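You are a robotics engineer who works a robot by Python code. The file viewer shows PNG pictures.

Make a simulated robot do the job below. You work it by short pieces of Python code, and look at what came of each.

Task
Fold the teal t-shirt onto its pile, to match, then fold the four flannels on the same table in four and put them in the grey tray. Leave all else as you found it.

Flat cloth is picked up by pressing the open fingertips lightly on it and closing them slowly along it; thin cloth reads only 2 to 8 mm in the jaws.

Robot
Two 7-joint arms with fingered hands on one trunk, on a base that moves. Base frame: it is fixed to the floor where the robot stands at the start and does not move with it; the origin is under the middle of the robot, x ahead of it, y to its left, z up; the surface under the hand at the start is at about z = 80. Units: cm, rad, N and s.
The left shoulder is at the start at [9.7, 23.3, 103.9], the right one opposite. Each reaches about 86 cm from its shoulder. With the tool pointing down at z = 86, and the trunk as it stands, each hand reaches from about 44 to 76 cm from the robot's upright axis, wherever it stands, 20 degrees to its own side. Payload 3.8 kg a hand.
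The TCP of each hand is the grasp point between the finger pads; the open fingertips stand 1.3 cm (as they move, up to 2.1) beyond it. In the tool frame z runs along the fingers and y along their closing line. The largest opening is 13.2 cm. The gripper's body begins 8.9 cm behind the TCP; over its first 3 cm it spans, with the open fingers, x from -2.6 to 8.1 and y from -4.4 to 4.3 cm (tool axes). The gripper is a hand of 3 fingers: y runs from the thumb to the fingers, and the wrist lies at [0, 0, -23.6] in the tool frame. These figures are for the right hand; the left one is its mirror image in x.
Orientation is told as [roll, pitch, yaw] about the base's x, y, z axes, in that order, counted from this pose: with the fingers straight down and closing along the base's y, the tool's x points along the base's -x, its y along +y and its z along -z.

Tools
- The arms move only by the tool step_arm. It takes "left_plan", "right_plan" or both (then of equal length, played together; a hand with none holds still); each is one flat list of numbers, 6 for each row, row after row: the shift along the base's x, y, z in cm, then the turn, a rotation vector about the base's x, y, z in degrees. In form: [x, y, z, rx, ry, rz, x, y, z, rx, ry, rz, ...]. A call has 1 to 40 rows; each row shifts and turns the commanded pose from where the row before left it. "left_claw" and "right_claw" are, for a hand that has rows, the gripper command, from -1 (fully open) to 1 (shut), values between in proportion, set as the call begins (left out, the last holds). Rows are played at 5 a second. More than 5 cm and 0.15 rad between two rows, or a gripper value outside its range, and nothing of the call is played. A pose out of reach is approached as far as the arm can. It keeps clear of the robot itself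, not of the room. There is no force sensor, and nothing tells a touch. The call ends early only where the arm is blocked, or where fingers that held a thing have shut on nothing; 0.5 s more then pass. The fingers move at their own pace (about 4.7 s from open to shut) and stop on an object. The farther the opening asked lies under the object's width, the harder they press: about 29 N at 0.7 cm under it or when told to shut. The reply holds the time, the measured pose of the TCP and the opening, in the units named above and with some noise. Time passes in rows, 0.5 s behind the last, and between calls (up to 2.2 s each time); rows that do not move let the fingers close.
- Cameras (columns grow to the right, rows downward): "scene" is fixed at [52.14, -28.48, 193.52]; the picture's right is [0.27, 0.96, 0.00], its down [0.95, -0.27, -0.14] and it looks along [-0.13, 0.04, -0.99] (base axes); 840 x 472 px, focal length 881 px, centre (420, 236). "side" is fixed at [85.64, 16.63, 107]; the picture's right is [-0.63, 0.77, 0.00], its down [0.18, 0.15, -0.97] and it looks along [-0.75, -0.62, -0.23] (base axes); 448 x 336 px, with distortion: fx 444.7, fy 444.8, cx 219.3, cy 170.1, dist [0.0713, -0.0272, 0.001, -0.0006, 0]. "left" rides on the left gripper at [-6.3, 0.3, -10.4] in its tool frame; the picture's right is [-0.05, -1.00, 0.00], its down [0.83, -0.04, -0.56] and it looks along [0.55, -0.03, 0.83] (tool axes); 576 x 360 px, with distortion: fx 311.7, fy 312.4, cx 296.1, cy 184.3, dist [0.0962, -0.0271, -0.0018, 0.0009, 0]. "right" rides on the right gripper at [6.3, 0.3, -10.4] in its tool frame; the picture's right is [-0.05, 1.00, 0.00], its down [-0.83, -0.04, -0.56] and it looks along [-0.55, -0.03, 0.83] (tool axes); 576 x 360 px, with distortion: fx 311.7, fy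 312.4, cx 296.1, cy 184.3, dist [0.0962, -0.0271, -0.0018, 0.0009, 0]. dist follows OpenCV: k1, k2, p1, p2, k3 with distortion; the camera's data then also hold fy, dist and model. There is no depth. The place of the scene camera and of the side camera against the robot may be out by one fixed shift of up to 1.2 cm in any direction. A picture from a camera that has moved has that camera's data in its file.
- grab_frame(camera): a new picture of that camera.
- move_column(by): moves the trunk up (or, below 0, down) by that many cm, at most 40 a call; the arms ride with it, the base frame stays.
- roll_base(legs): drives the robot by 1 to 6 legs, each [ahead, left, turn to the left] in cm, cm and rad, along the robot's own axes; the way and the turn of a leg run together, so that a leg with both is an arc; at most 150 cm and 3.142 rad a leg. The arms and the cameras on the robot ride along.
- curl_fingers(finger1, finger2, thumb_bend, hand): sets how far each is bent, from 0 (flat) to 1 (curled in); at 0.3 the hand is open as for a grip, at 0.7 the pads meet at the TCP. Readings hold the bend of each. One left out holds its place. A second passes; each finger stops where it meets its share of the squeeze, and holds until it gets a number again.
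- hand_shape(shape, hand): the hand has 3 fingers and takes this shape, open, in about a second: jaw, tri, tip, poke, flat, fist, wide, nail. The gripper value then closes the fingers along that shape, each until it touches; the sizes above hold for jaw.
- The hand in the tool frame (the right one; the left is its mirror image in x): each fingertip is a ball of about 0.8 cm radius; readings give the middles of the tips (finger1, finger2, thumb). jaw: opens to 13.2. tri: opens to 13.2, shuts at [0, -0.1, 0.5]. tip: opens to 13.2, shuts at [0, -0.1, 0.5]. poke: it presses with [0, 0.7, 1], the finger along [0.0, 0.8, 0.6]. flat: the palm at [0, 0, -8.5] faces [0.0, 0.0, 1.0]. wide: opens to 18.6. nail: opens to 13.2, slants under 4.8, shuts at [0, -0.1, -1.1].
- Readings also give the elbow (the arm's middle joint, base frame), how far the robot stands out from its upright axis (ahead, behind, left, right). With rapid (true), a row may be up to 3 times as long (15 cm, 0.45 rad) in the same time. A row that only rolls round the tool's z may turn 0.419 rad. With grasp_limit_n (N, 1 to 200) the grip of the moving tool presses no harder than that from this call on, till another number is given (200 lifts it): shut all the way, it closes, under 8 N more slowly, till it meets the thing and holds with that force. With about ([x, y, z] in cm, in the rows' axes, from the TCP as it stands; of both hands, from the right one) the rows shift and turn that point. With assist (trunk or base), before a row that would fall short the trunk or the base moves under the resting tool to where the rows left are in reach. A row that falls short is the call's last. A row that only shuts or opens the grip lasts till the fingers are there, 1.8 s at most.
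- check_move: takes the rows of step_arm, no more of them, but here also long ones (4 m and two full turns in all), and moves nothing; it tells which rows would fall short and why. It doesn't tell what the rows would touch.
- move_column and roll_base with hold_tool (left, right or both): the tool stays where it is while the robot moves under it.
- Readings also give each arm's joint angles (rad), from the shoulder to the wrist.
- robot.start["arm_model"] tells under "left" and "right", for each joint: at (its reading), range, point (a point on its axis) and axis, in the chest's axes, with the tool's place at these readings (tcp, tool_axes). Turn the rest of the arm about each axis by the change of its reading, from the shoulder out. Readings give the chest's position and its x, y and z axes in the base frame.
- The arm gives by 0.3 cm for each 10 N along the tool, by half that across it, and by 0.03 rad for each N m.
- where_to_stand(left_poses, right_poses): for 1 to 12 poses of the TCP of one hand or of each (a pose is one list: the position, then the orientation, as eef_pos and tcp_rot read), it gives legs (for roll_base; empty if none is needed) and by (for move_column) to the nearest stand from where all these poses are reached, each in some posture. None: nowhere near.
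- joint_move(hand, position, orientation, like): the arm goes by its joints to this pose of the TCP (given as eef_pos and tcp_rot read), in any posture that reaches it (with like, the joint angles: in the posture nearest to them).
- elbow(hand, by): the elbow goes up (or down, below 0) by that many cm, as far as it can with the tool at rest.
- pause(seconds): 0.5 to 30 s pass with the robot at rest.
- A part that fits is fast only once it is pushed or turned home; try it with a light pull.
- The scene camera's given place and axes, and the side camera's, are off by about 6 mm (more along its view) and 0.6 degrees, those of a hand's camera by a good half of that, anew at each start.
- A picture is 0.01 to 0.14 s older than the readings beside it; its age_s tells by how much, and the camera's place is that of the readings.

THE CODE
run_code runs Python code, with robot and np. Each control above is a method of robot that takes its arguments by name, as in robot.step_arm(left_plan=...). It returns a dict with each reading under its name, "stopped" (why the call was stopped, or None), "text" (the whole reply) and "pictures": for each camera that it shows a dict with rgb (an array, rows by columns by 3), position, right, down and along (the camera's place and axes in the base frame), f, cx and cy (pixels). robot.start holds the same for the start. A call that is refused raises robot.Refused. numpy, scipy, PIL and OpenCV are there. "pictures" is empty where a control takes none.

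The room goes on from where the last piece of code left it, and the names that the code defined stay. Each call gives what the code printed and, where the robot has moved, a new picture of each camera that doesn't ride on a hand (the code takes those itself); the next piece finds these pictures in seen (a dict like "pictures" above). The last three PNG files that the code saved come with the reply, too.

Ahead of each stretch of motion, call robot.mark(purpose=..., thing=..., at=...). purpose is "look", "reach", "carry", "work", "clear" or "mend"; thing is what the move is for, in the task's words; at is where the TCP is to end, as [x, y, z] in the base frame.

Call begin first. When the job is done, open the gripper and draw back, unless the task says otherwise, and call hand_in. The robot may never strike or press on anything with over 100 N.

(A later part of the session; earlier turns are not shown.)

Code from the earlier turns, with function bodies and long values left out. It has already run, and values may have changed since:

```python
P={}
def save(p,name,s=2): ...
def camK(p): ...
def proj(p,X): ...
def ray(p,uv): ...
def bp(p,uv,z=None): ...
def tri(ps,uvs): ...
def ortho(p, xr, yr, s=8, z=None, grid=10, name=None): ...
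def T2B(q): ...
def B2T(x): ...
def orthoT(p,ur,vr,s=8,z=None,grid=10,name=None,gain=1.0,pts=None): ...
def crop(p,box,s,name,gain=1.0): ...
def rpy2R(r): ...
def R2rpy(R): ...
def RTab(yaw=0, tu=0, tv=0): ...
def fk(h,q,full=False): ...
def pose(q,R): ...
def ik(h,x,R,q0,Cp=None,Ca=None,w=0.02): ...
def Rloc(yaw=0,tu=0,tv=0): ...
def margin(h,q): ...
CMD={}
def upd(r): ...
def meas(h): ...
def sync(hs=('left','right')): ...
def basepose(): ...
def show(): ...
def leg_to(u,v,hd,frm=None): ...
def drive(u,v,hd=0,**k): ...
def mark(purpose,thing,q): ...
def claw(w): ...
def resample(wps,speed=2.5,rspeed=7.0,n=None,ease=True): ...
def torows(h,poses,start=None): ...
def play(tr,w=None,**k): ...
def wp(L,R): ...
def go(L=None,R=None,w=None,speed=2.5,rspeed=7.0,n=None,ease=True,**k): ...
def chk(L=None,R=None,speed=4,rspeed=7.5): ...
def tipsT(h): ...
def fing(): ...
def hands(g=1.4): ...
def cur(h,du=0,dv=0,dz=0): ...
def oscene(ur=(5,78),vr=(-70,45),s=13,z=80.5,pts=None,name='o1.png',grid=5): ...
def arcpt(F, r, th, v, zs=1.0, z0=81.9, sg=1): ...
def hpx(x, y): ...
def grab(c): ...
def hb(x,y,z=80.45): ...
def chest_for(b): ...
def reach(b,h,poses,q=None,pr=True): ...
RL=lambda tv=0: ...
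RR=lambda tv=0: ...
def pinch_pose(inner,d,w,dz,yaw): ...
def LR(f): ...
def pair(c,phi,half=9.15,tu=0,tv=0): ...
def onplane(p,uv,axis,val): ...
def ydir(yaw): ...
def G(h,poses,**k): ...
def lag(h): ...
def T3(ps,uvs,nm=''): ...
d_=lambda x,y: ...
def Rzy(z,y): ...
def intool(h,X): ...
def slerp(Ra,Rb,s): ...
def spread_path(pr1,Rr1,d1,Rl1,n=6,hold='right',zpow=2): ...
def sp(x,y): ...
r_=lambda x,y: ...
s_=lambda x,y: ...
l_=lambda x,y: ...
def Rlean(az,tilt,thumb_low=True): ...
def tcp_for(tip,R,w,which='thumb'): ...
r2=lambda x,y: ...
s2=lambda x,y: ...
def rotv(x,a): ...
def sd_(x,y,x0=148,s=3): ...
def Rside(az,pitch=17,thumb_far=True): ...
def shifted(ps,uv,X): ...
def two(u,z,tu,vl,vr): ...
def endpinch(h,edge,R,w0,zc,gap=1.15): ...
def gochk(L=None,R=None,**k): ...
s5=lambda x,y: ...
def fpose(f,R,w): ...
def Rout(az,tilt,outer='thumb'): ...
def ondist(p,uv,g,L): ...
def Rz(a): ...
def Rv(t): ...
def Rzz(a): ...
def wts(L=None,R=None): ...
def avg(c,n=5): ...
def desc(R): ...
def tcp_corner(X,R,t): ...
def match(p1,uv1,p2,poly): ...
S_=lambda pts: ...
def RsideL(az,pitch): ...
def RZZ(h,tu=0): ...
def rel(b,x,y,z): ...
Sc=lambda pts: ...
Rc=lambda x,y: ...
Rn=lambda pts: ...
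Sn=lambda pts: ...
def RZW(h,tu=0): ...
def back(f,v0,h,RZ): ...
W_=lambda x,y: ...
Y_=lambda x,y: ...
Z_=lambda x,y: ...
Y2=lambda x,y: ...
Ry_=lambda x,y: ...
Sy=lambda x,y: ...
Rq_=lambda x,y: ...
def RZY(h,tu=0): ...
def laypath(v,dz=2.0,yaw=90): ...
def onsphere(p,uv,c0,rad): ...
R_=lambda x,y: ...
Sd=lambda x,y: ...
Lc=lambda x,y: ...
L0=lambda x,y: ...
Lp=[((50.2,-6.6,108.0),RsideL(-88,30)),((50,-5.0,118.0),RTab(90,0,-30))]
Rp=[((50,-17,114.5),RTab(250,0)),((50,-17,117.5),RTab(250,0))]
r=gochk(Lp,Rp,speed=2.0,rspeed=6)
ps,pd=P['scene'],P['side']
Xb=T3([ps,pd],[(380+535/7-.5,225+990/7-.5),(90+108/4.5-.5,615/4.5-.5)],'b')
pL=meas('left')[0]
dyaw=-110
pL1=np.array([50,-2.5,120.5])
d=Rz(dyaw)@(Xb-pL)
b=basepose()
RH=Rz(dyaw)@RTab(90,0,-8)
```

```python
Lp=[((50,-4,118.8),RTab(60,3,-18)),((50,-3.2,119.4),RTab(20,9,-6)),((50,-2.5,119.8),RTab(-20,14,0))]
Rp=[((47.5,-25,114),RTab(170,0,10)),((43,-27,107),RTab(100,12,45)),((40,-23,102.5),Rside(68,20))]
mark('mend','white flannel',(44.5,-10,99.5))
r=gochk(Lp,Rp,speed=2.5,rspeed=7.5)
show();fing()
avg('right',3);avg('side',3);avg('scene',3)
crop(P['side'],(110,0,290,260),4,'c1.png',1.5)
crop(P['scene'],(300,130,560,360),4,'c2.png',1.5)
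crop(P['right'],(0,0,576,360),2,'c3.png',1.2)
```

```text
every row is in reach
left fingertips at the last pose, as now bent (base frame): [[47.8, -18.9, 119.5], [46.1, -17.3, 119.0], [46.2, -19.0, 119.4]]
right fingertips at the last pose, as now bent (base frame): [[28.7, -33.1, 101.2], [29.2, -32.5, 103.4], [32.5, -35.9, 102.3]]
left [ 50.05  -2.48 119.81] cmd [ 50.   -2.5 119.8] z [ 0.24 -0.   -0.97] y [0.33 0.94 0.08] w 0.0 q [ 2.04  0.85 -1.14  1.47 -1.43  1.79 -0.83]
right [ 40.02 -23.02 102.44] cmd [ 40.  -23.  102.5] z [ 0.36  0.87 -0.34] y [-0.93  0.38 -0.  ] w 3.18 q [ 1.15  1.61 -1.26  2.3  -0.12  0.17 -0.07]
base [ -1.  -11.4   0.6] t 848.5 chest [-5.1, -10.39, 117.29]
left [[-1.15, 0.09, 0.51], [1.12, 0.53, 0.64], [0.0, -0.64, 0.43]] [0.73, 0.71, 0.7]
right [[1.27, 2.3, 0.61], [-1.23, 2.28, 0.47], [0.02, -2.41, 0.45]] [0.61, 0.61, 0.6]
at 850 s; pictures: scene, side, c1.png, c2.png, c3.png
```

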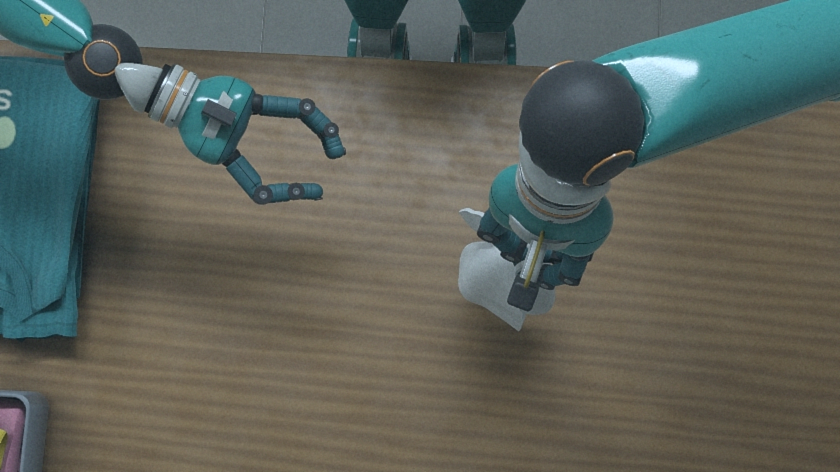

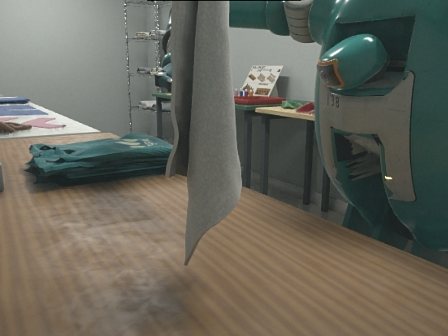

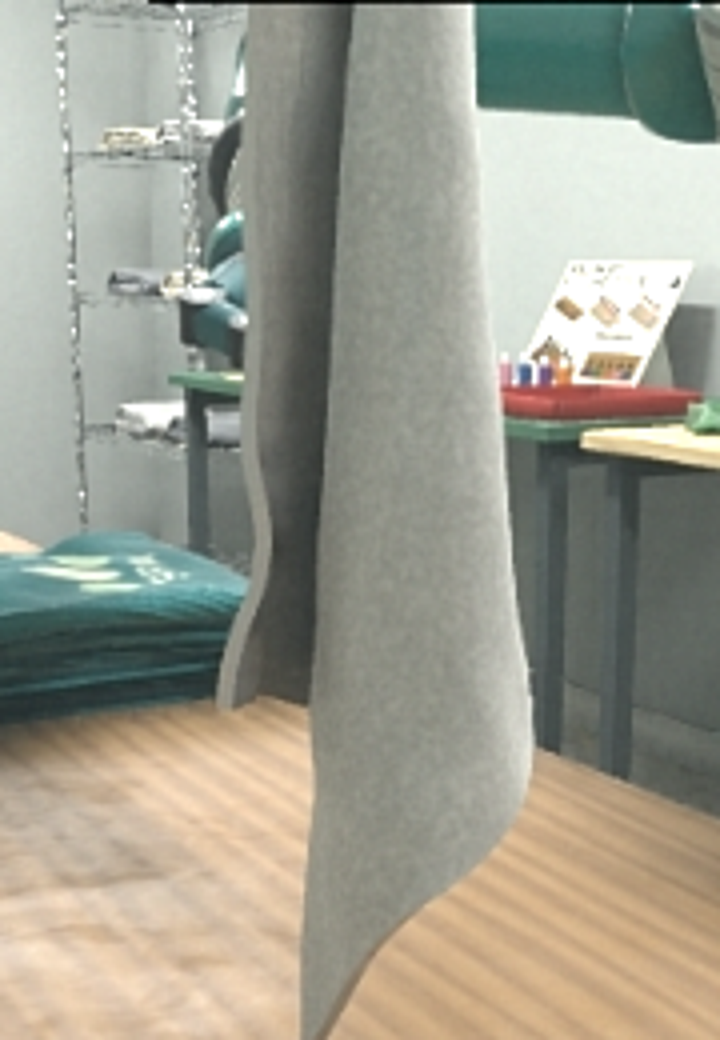

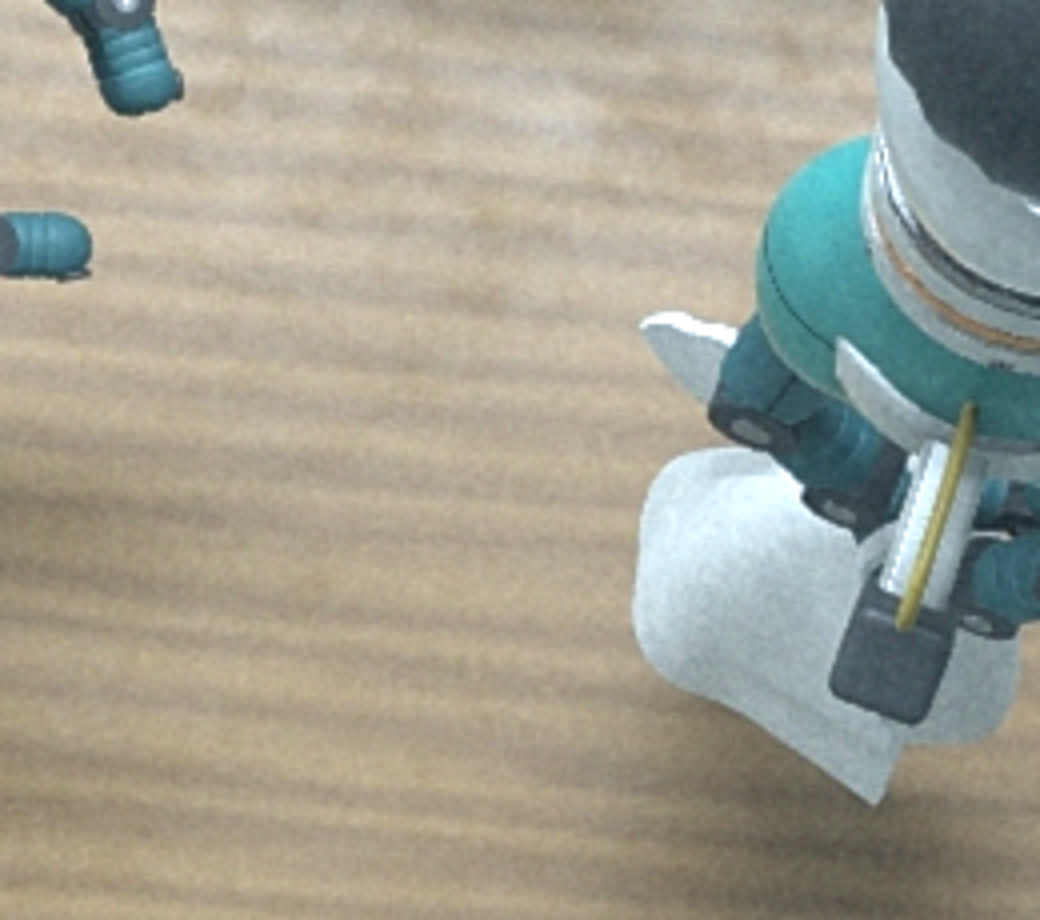

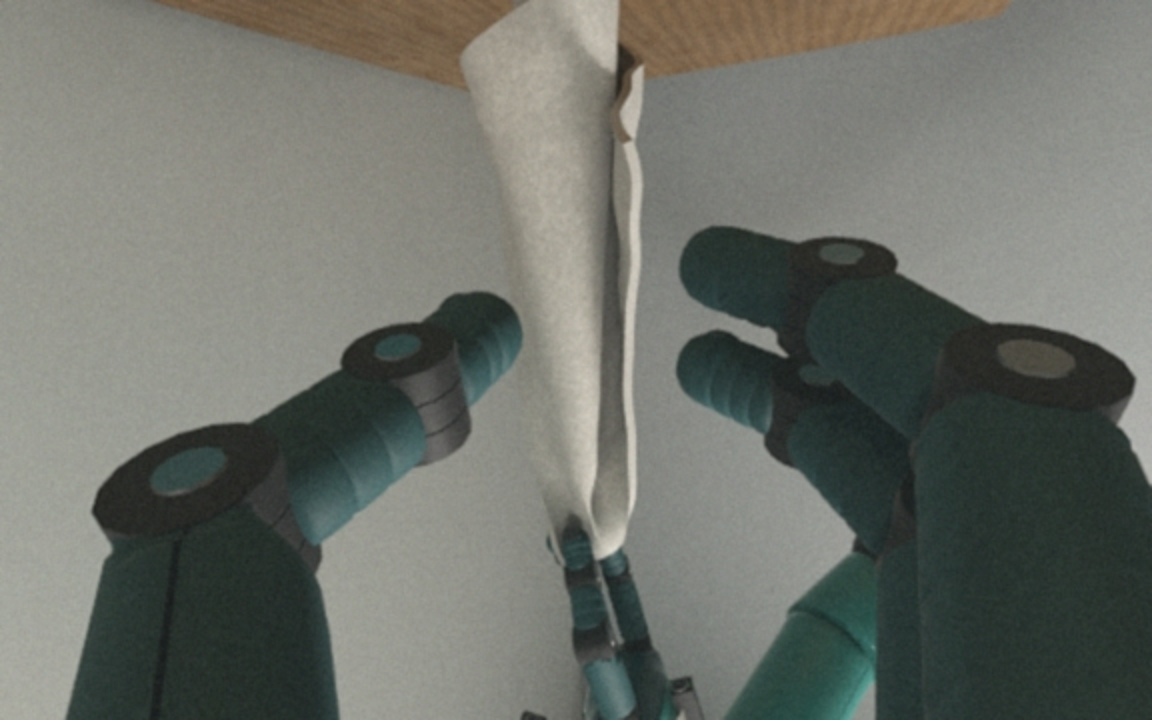

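```python
ps,pr=P['scene'],P['right'];PR0=dict(pr)
crop(pr,(270,0,370,130),8,'c3.png',1.3)
Xb=T3([ps,pr],[(300+642/4-.5,130+325/4-.5),(313,70)],'b')
print(intool('right',Xb),np.linalg.norm(Xb-meas('left')[0]))
Sc=lambda x,y:(300+x/4-.5,130+y/4-.5)
top=[(313,70),(318,90),(316,130),(314,170),(315,230)]
for uv in [Sc(665,313),Sc(700,322),Sc(735,328)]: print('top',match(ps,uv,pr,top))
low=[(313,70),(308,57),(312,42),(317,32),(310,22)]
for uv in [Sc(660,360),Sc(690,392)]: print('low',match(ps,uv,pr,low))
```

```text
b [43.4 -7.9 97.5] [1.22 1.22]
[-0.6  2.6 16.1] 23.913737759353754
top (np.float64(0.7490208659193869), array([ 44.70145689,  -7.52377094, 111.61438368]), array([315., 230.]))
top (np.float64(0.8146461580736812), array([ 44.96754025,  -6.7193079 , 111.96673862]), array([315., 230.]))
top (np.float64(0.9458532495988692), array([ 45.19205667,  -5.93446104, 112.313028  ]), array([315., 230.]))
low (np.float64(1.75625831876761), array([43.98375695, -7.18727798, 97.32976525]), array([313.,  70.]))
low (np.float64(1.2756689361431421), array([44.58239246, -6.22727622, 97.17203817]), array([313.,  70.]))
at 850 s; pictures: c3.png
```

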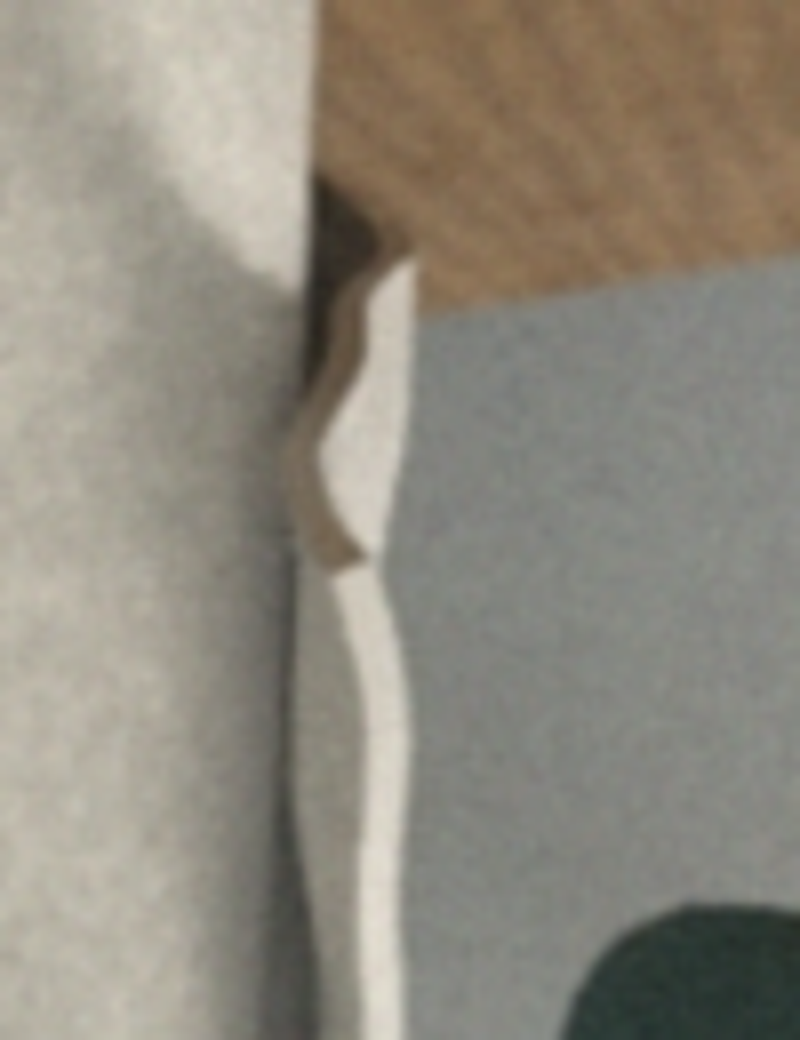

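```python
ims=[]
for i in range(3):
    a=grab('scene')['rgb'][190:250,440:500];b_=grab('right')['rgb'][30:90,280:340]
    ims.append(np.vstack([a,b_]))
save(np.clip(np.hstack(ims)*1.4,0,255).astype(np.uint8),'c1.png',8)
for nm,p,uv in [('scene',P['scene'],(460,210.8)),('right',P['right'],(313.5,70.5))]:
    print(nm,[onplane(p,uv,2,z).tolist() for z in (96,97,98,99)], B2T(np.array(p['position'])).round(1))
print([onplane(P['right'],(313.5,70.5),1,v).tolist() for v in (-10,-8,-6)])
```

```text
scene [[42.0, -7.4, 96.0], [42.1, -7.4, 97.0], [42.3, -7.4, 98.0], [42.5, -7.5, 99.0]] [ 58.7 -11.  193.5]
right [[48.8, 3.8, 96.0], [45.5, -5.4, 97.0], [42.2, -14.6, 98.0], [38.9, -23.8, 99.0]] [ 35.2 -33.9 100.1]
[[43.8, -10.0, 97.5], [44.6, -8.0, 97.3], [45.3, -6.0, 97.1]]
at 850 s; pictures: c1.png
```

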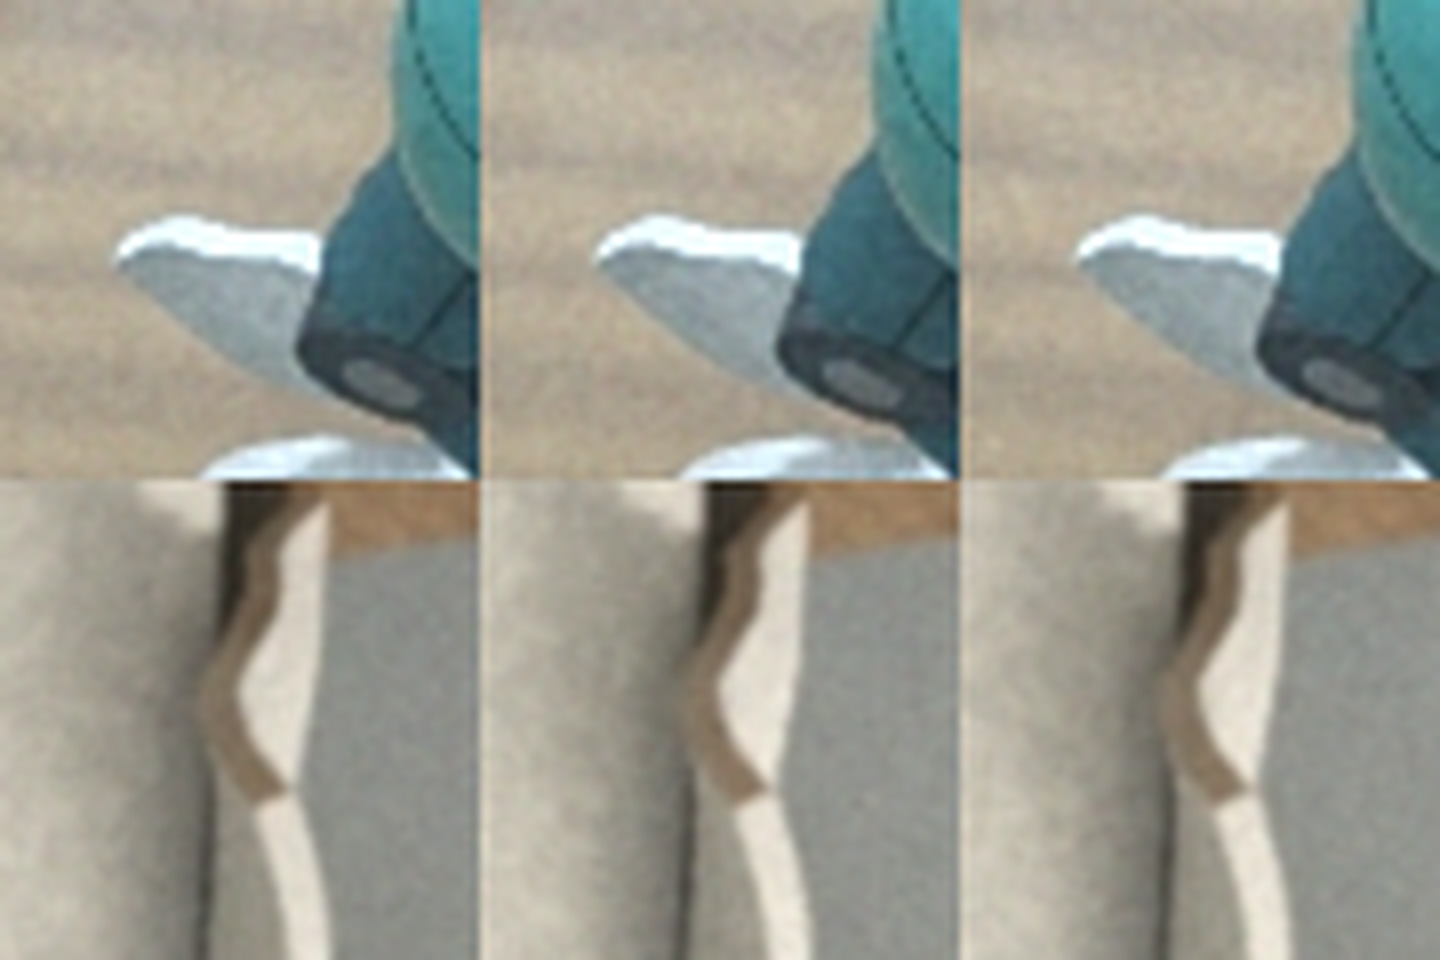

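```python
avg('scene',3);avg('right',3)
ps,pr=P['scene'],P['right'];PR0=dict(pr)
Xb=T3([ps,pr],[(454.3,222.0),(313.5,69)],'b')
print(intool('right',Xb),np.linalg.norm(Xb-meas('left')[0]))
top=[(313.5,69),(318,90),(316,130),(314,170),(315,230)]
for uv in [(462,218),(470,219.5),(479,220.5)]: print('top',match(ps,uv,pr,top),[onplane(ps,uv,2,z).tolist() for z in (100,104,108)])
low=[(313.5,69),(307,57),(312,42),(317,32),(310,22)]
for uv in [(462,229),(470,235),(478,238)]: print('low',match(ps,uv,pr,low))
crop(ps,(420,180,570,340),6,'c2.png',1.5)
```

```text
b [44.  -8.2 97.3] [0.51 0.51]
[-0.4  2.  16.1] 24.01130256277956
top (np.float64(0.027538338299472144), array([ 44.98073998,  -7.64255531, 109.38320742]), array([314.64285714, 208.57142857])) [[43.4, -7.3, 100.0], [44.1, -7.4, 104.0], [44.7, -7.6, 108.0]]
top (np.float64(0.023160010430461953), array([ 45.26968029,  -6.91845892, 110.51550183]), array([314.78571429, 217.14285714])) [[43.6, -6.4, 100.0], [44.2, -6.6, 104.0], [44.9, -6.8, 108.0]]
top (np.float64(0.013277977512686943), array([ 45.58724128,  -6.15489234, 112.18392177]), array([315., 230.])) [[43.6, -5.4, 100.0], [44.3, -5.7, 104.0], [44.9, -5.9, 108.0]]
low (np.float64(0.640779994872035), array([44.5012942 , -7.20810835, 97.14298963]), array([313.5,  69. ]))
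low (np.float64(0.38231981917821434), array([44.9839916 , -6.24303556, 97.00850139]), array([313.5,  69. ]))
low (np.float64(0.4283490598183241), array([45.28185145, -5.34767689, 96.91181117]), array([313.5,  69. ]))
at 850 s; pictures: c2.png
```

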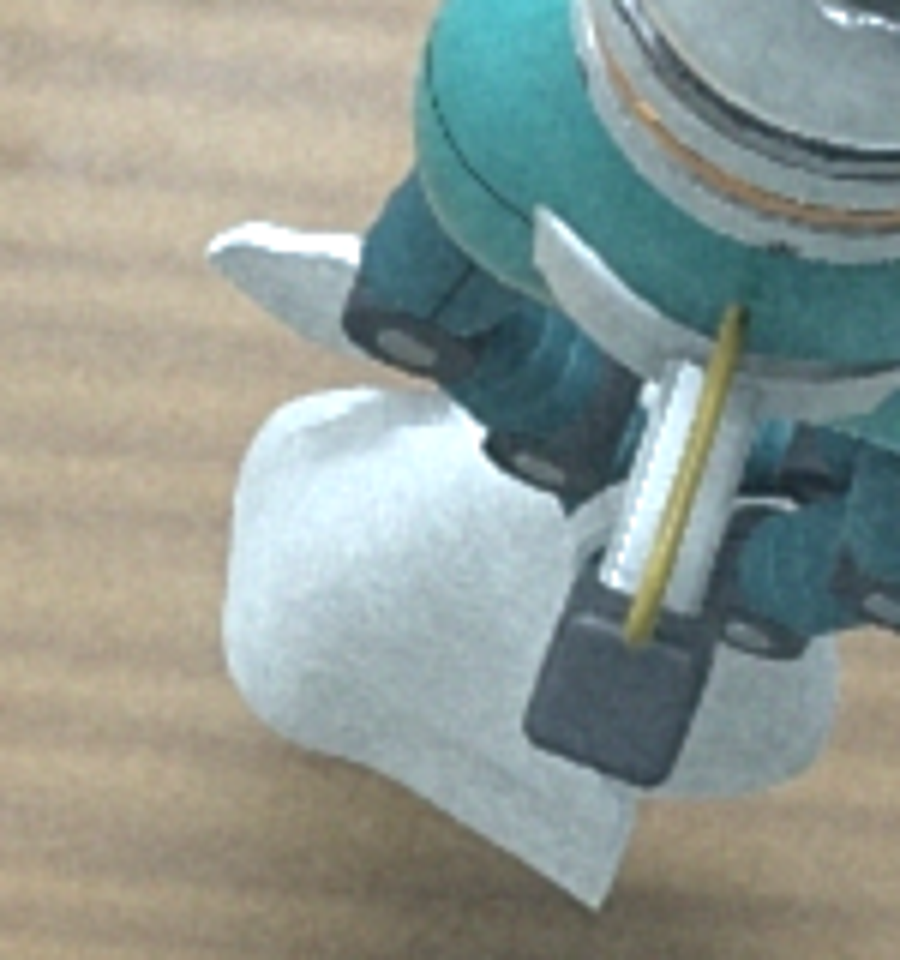

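```python
Rgr=Rside(65,15)
zt=B2T(Rgr[:,2])
gR=np.array([44.75,-7.45,98.7])
r=gochk(None,[(gR-5*zt,Rgr)],w={'right':2.1},speed=2.0)
show()
avg('right',3);avg('scene',3)
crop(P['right'],(190,0,430,240),4,'c3.png',1.3)
crop(P['scene'],(380,160,530,300),6,'c2.png',1.5)
```

```text
every row is in reach
right fingertips at the last pose, as now bent (base frame): [[35.1, -23.2, 98.6], [35.5, -22.8, 101.0], [38.6, -26.3, 99.8]]
left [ 50.04  -2.51 119.81] cmd [ 50.   -2.5 119.8] z [ 0.24 -0.   -0.97] y [0.33 0.94 0.08] w 0.0 q [ 2.04  0.85 -1.14  1.47 -1.43  1.79 -0.83]
right [ 42.66 -11.85 100.01] cmd [ 42.71 -11.83  99.99] z [ 0.41  0.88 -0.26] y [-0.91  0.42  0.  ] w 2.04 q [ 1.21  1.21 -1.34  2.23 -0.17 -0.2  -0.08]
base [ -1.  -11.4   0.6] t 852.8 chest [-5.1, -10.4, 117.29]
at 853 s; pictures: scene, side, c3.png, c2.png
```

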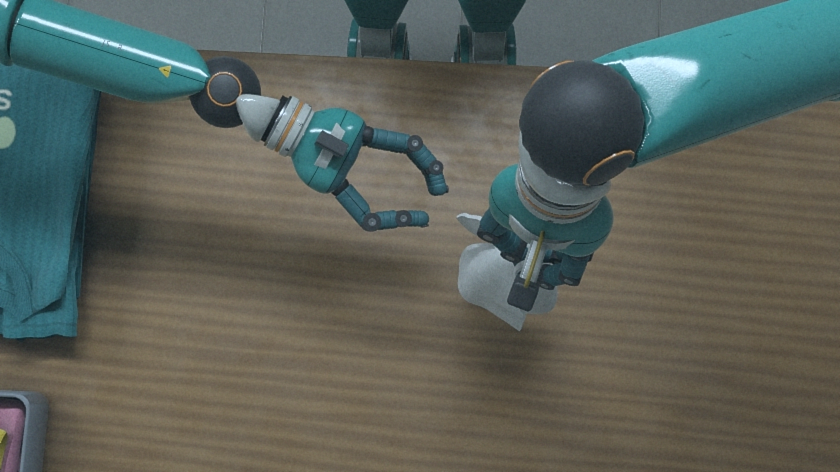

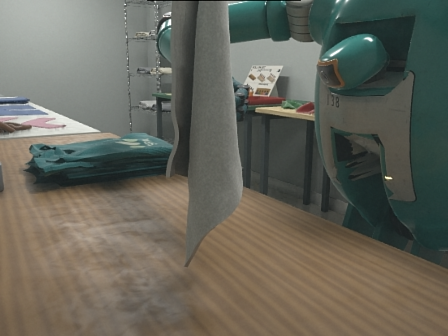

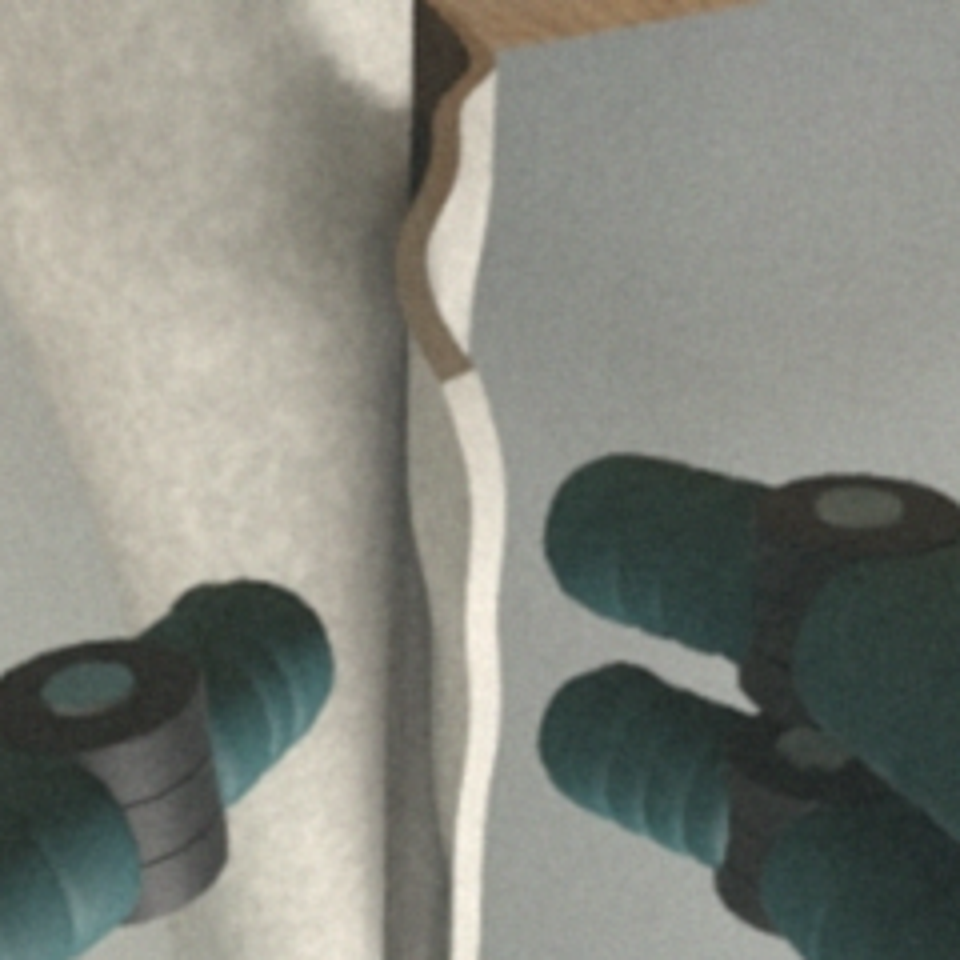

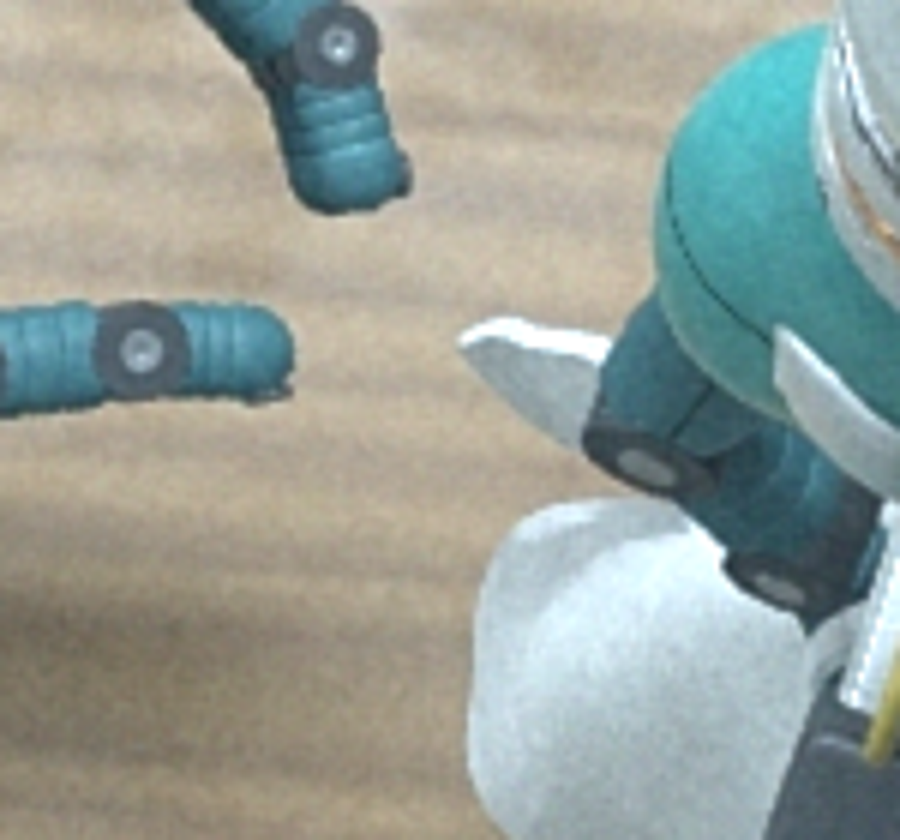

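```python
a=grab('scene');ps=P['scene'];grab('right');pr=P['right']
T=tipsT('right');print(T.round(2))
ps2=shifted(ps,(380+250/6-.5,160+352/6-.5),T[2])
Xb=T3([ps2,pr],[(380+462/6-.5,160+343/6-.5),(190+458/4-.5,374/4-.5)],'b')
print(intool('right',Xb))
crop(ps,(380,160,530,300),6,'c2.png',1.5)
crop(pr,(190,0,430,240),4,'c3.png',1.3)
low=[(190+x/4-.5,y/4-.5) for x,y in [(458,374),(420,300),(412,245),(445,160),(450,110),(485,60)]]
for uv in [(380+500/6,160+395/6),(380+570/6,160+443/6)]:
    m=match(ps2,uv,pr,low);print('low',m,intool('right',m[1]))
for uv in [(484,450),(487,540),(483,700)]:
    c,v=ray(pr,(190+uv[0]/4-.5,uv[1]/4-.5));c=B2T(c);v=B2T(v[0]);n=B2T(CMD['right'][1][:,2])*[1,1,0]
    X=c+v*((Xb+0.2*n-c)@n)/(v@n);print('top',X.round(1),intool('right',X))
```

```text
[[ 41.13 -10.93  98.75]
 [ 41.36 -10.41 101.09]
 [ 44.56 -12.24  99.82]]
shift [ 0.89 -0.59 -0.14]
b [43.8 -8.4 97.3] [0.03 0.03]
[1.6 0.5 4.2]
low (np.float64(0.004547229416666949), array([44.61312029, -7.52429892, 96.29129383]), array([293.78571429,  69.58928571])) [2.4 0.  5.6]
low (np.float64(0.04901863711807959), array([45.35870655, -6.15112368, 95.8228939 ]), array([292.5 ,  60.75])) [ 2.4 -0.   7.2]
top [43.6 -8.1 98.2] [0.7 0.8 4.2]
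top [43.6 -8.1 99.3] [-0.3  0.8  3.9]
top [ 43.7  -8.1 101.4] [-2.3  0.7  3.3]
at 853 s; pictures: c2.png, c3.png
```

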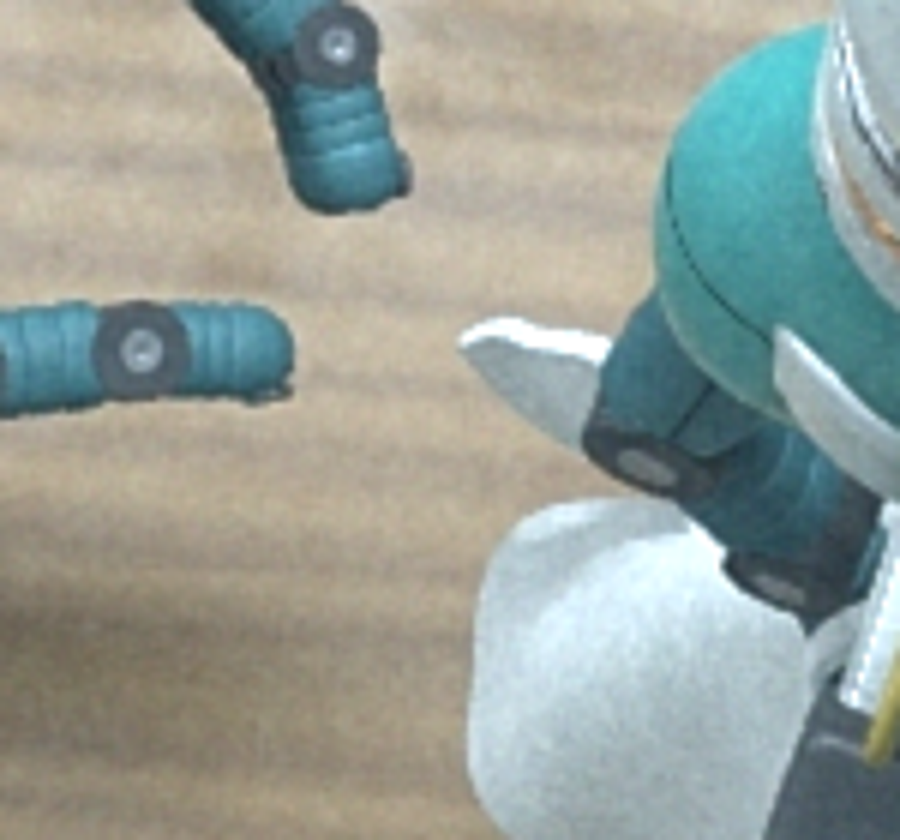

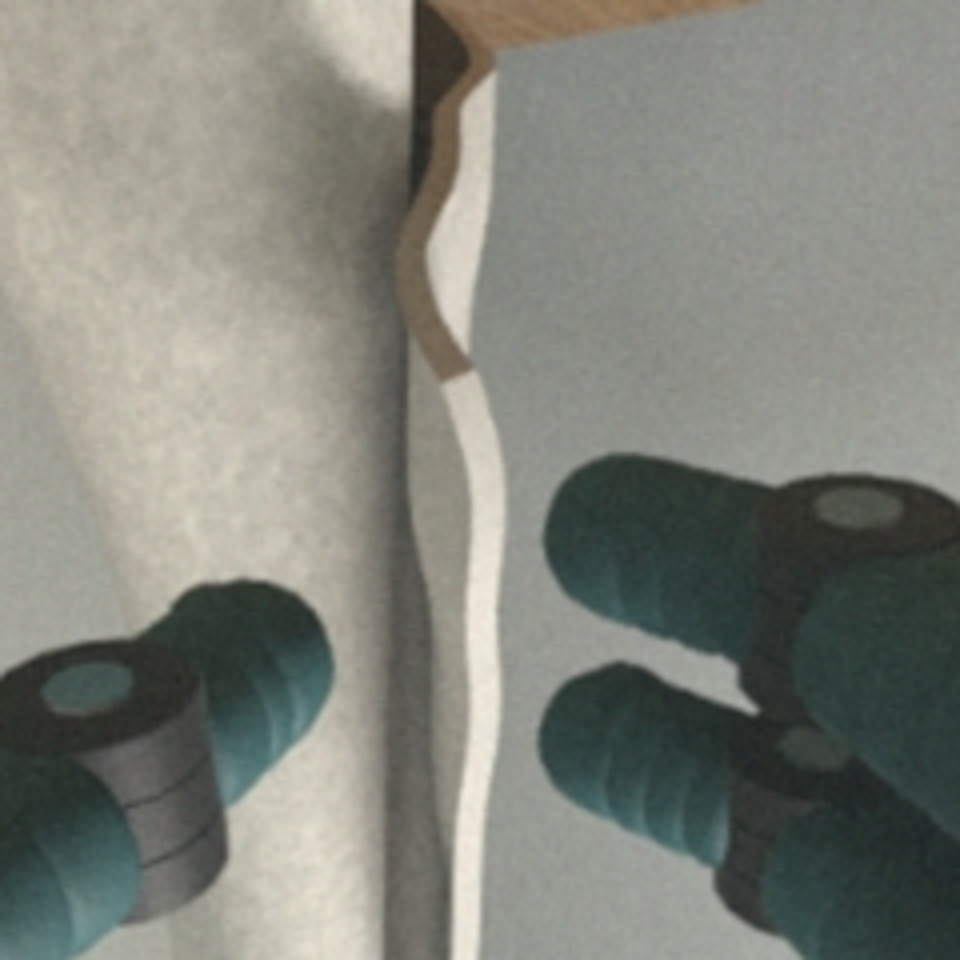

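```python
p,R=CMD['right']
tg=p+B2T(R@np.array([0.25,0.3,5.3]))
go(None,[(tg,R)],speed=1.5)
go(None,[CMD['right']],w={'right':0},n=5)
show();fing()
avg('right',3);avg('scene',3)
crop(P['right'],(190,40,430,280),4,'c3.png',1.3)
crop(P['scene'],(380,160,560,340),5,'c2.png',1.5)
```

```text
left [ 50.05  -2.5  119.79] cmd [ 50.   -2.5 119.8] z [ 0.24 -0.   -0.97] y [0.33 0.94 0.08] w 0.0 q [ 2.04  0.85 -1.14  1.47 -1.43  1.78 -0.83]
right [44.46 -7.25 98.36] cmd [44.57 -7.12 98.38] z [ 0.41  0.88 -0.26] y [-0.91  0.42  0.  ] w 0.0 q [ 1.24  1.03 -1.36  2.12 -0.1  -0.26 -0.17]
base [ -1.  -11.4   0.6] t 857.4 chest [-5.16, -10.37, 117.35]
left [[-1.15, 0.09, 0.51], [1.12, 0.53, 0.64], [0.0, -0.64, 0.43]] [0.73, 0.71, 0.7]
right [[1.16, 0.56, 0.63], [-1.17, 0.41, 0.42], [0.0, -0.61, 0.42]] [0.71, 0.71, 0.7]
at 858 s; pictures: scene, side, c3.png, c2.png
```

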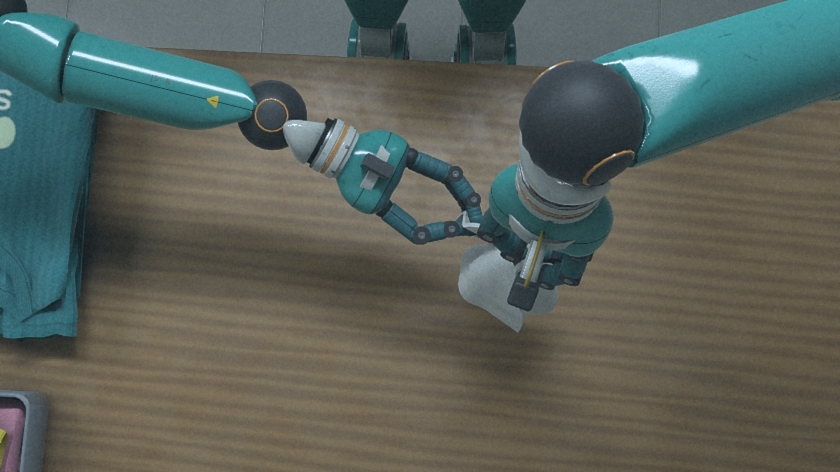

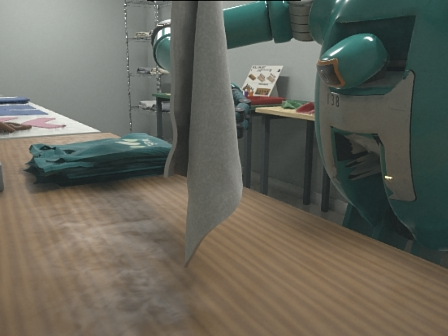

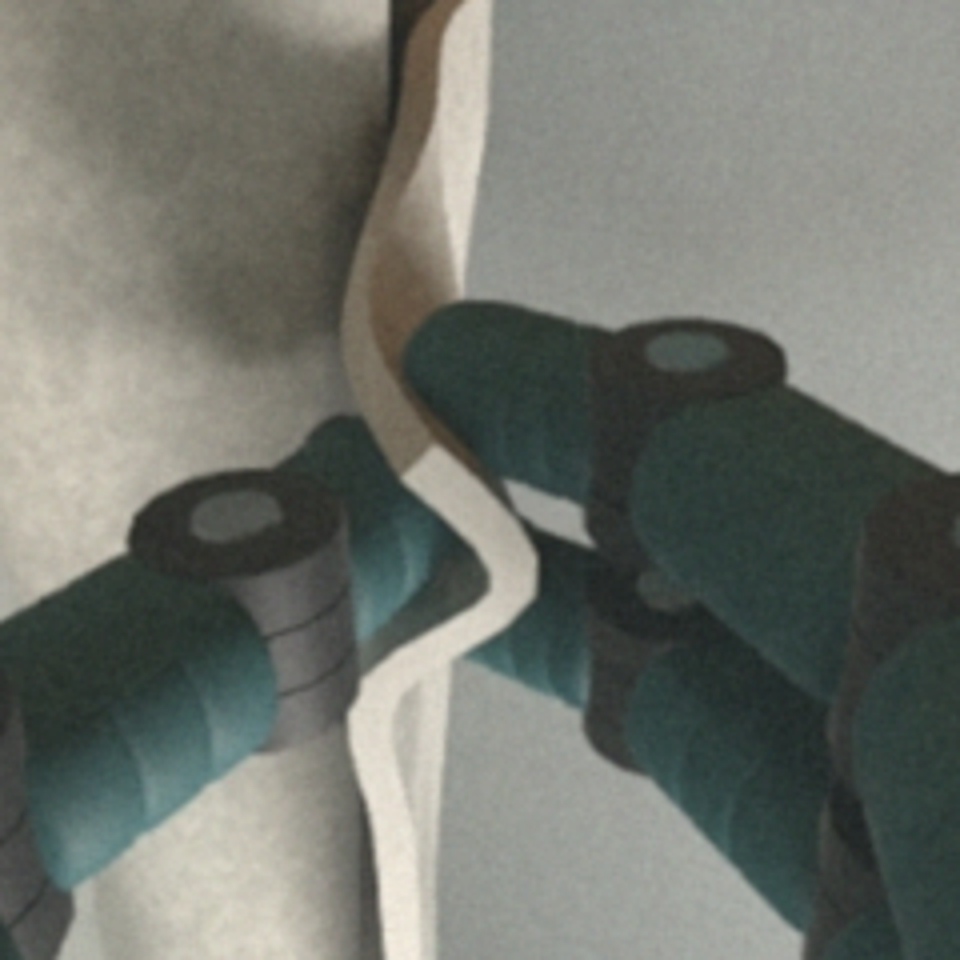

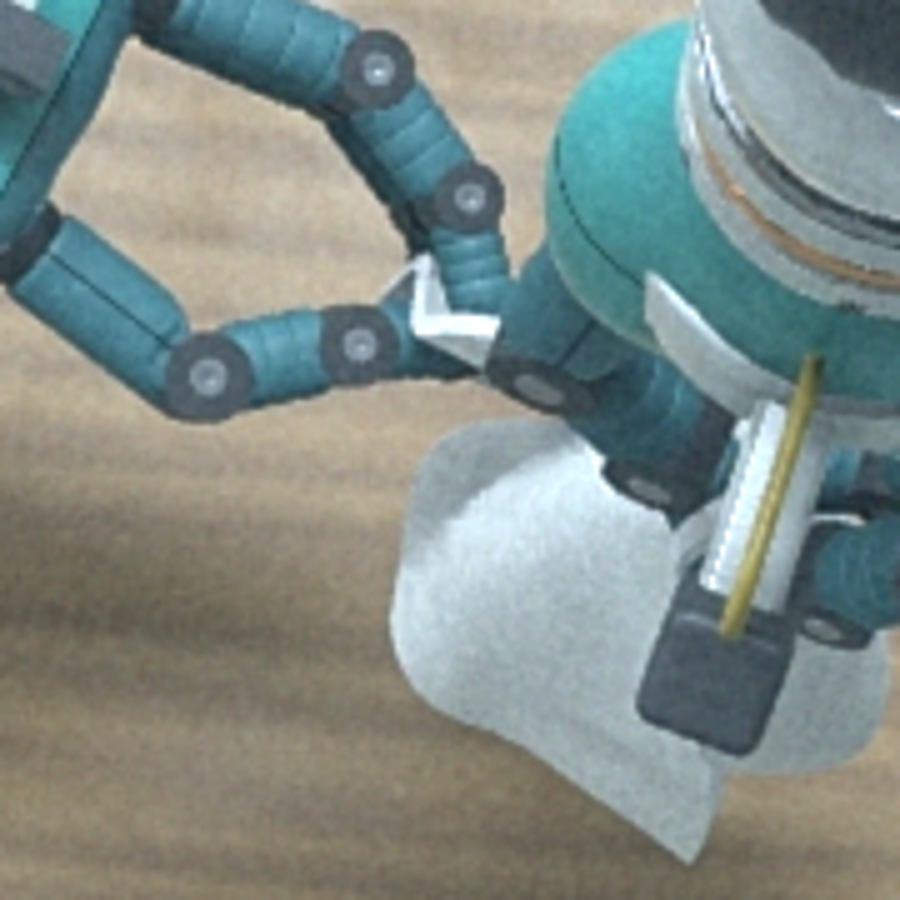

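```python
def RZN(h,tu=0): return Rv(tu)@(RTab(90,0,13) if h=='right' else RTab(90,0,0))
Rr0=CMD['right'][1];Rl0=CMD['left'][1]
Rp=[((43.5,-13.5,103),slerp(Rr0,RZN('right'),.25)),((42.2,-20,108.5),slerp(Rr0,RZN('right'),.55)),((41,-23.2,110),slerp(Rr0,RZN('right'),.85)),((40.3,-23.8,109.3),RZN('right'))]
Lp=[((48,-2,119.8),RTab(8,11,0)),((44.8,-1,117),RTab(42,6,0)),((42,-0.7,112.5),RTab(73,2,0)),((40.3,-0.4,109.3),RZN('left'))]
for (a,_),(b_,_) in zip(Lp,Rp): print(round(np.linalg.norm(np.array(a)-b_),1))
mark('work','white flannel',(40.3,-23.8,109.3))
r=gochk(Lp,Rp,speed=1.9,rspeed=6.5)
show();fing()
hands(1.3)
avg('side',3);crop(P['side'],(100,0,330,260),4,'c1.png',1.5)
```

```text
20.9
21.0
22.7
23.4
every row is in reach
left fingertips at the last pose, as now bent (base frame): [[38.4, -12.1, 108.8], [37.2, -14.3, 108.7], [38.7, -13.5, 108.9]]
right fingertips at the last pose, as now bent (base frame): [[29.6, -36.3, 108.4], [30.5, -34.2, 109.1], [31.0, -35.6, 108.9]]
left [ 40.35  -0.37 109.32] cmd [ 40.3  -0.4 109.3] z [ 0.  0. -1.] y [-1.  0.  0.] w 0.0 q [ 2.04  1.02 -1.41  1.85 -1.16  1.56  1.24]
right [ 40.16 -23.87 109.3 ] cmd [ 40.3 -23.8 109.3] z [-0.    0.23 -0.97] y [-1.  0.  0.] w 0.0 q [ 2.73  1.02 -2.45  1.93 -0.52  0.91  0.65]
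base [ -1.  -11.4   0.6] t 862.5 chest [-5.12, -10.4, 117.31]
left [[-1.22, 0.11, 0.54], [1.14, 0.28, 0.54], [0.0, -0.64, 0.43]] [0.72, 0.72, 0.7]
right [[1.19, 0.31, 0.45], [-1.17, 0.41, 0.42], [0.0, -0.61, 0.42]] [0.72, 0.71, 0.7]
at 864 s; pictures: scene, side, hands.png, c1.png
```

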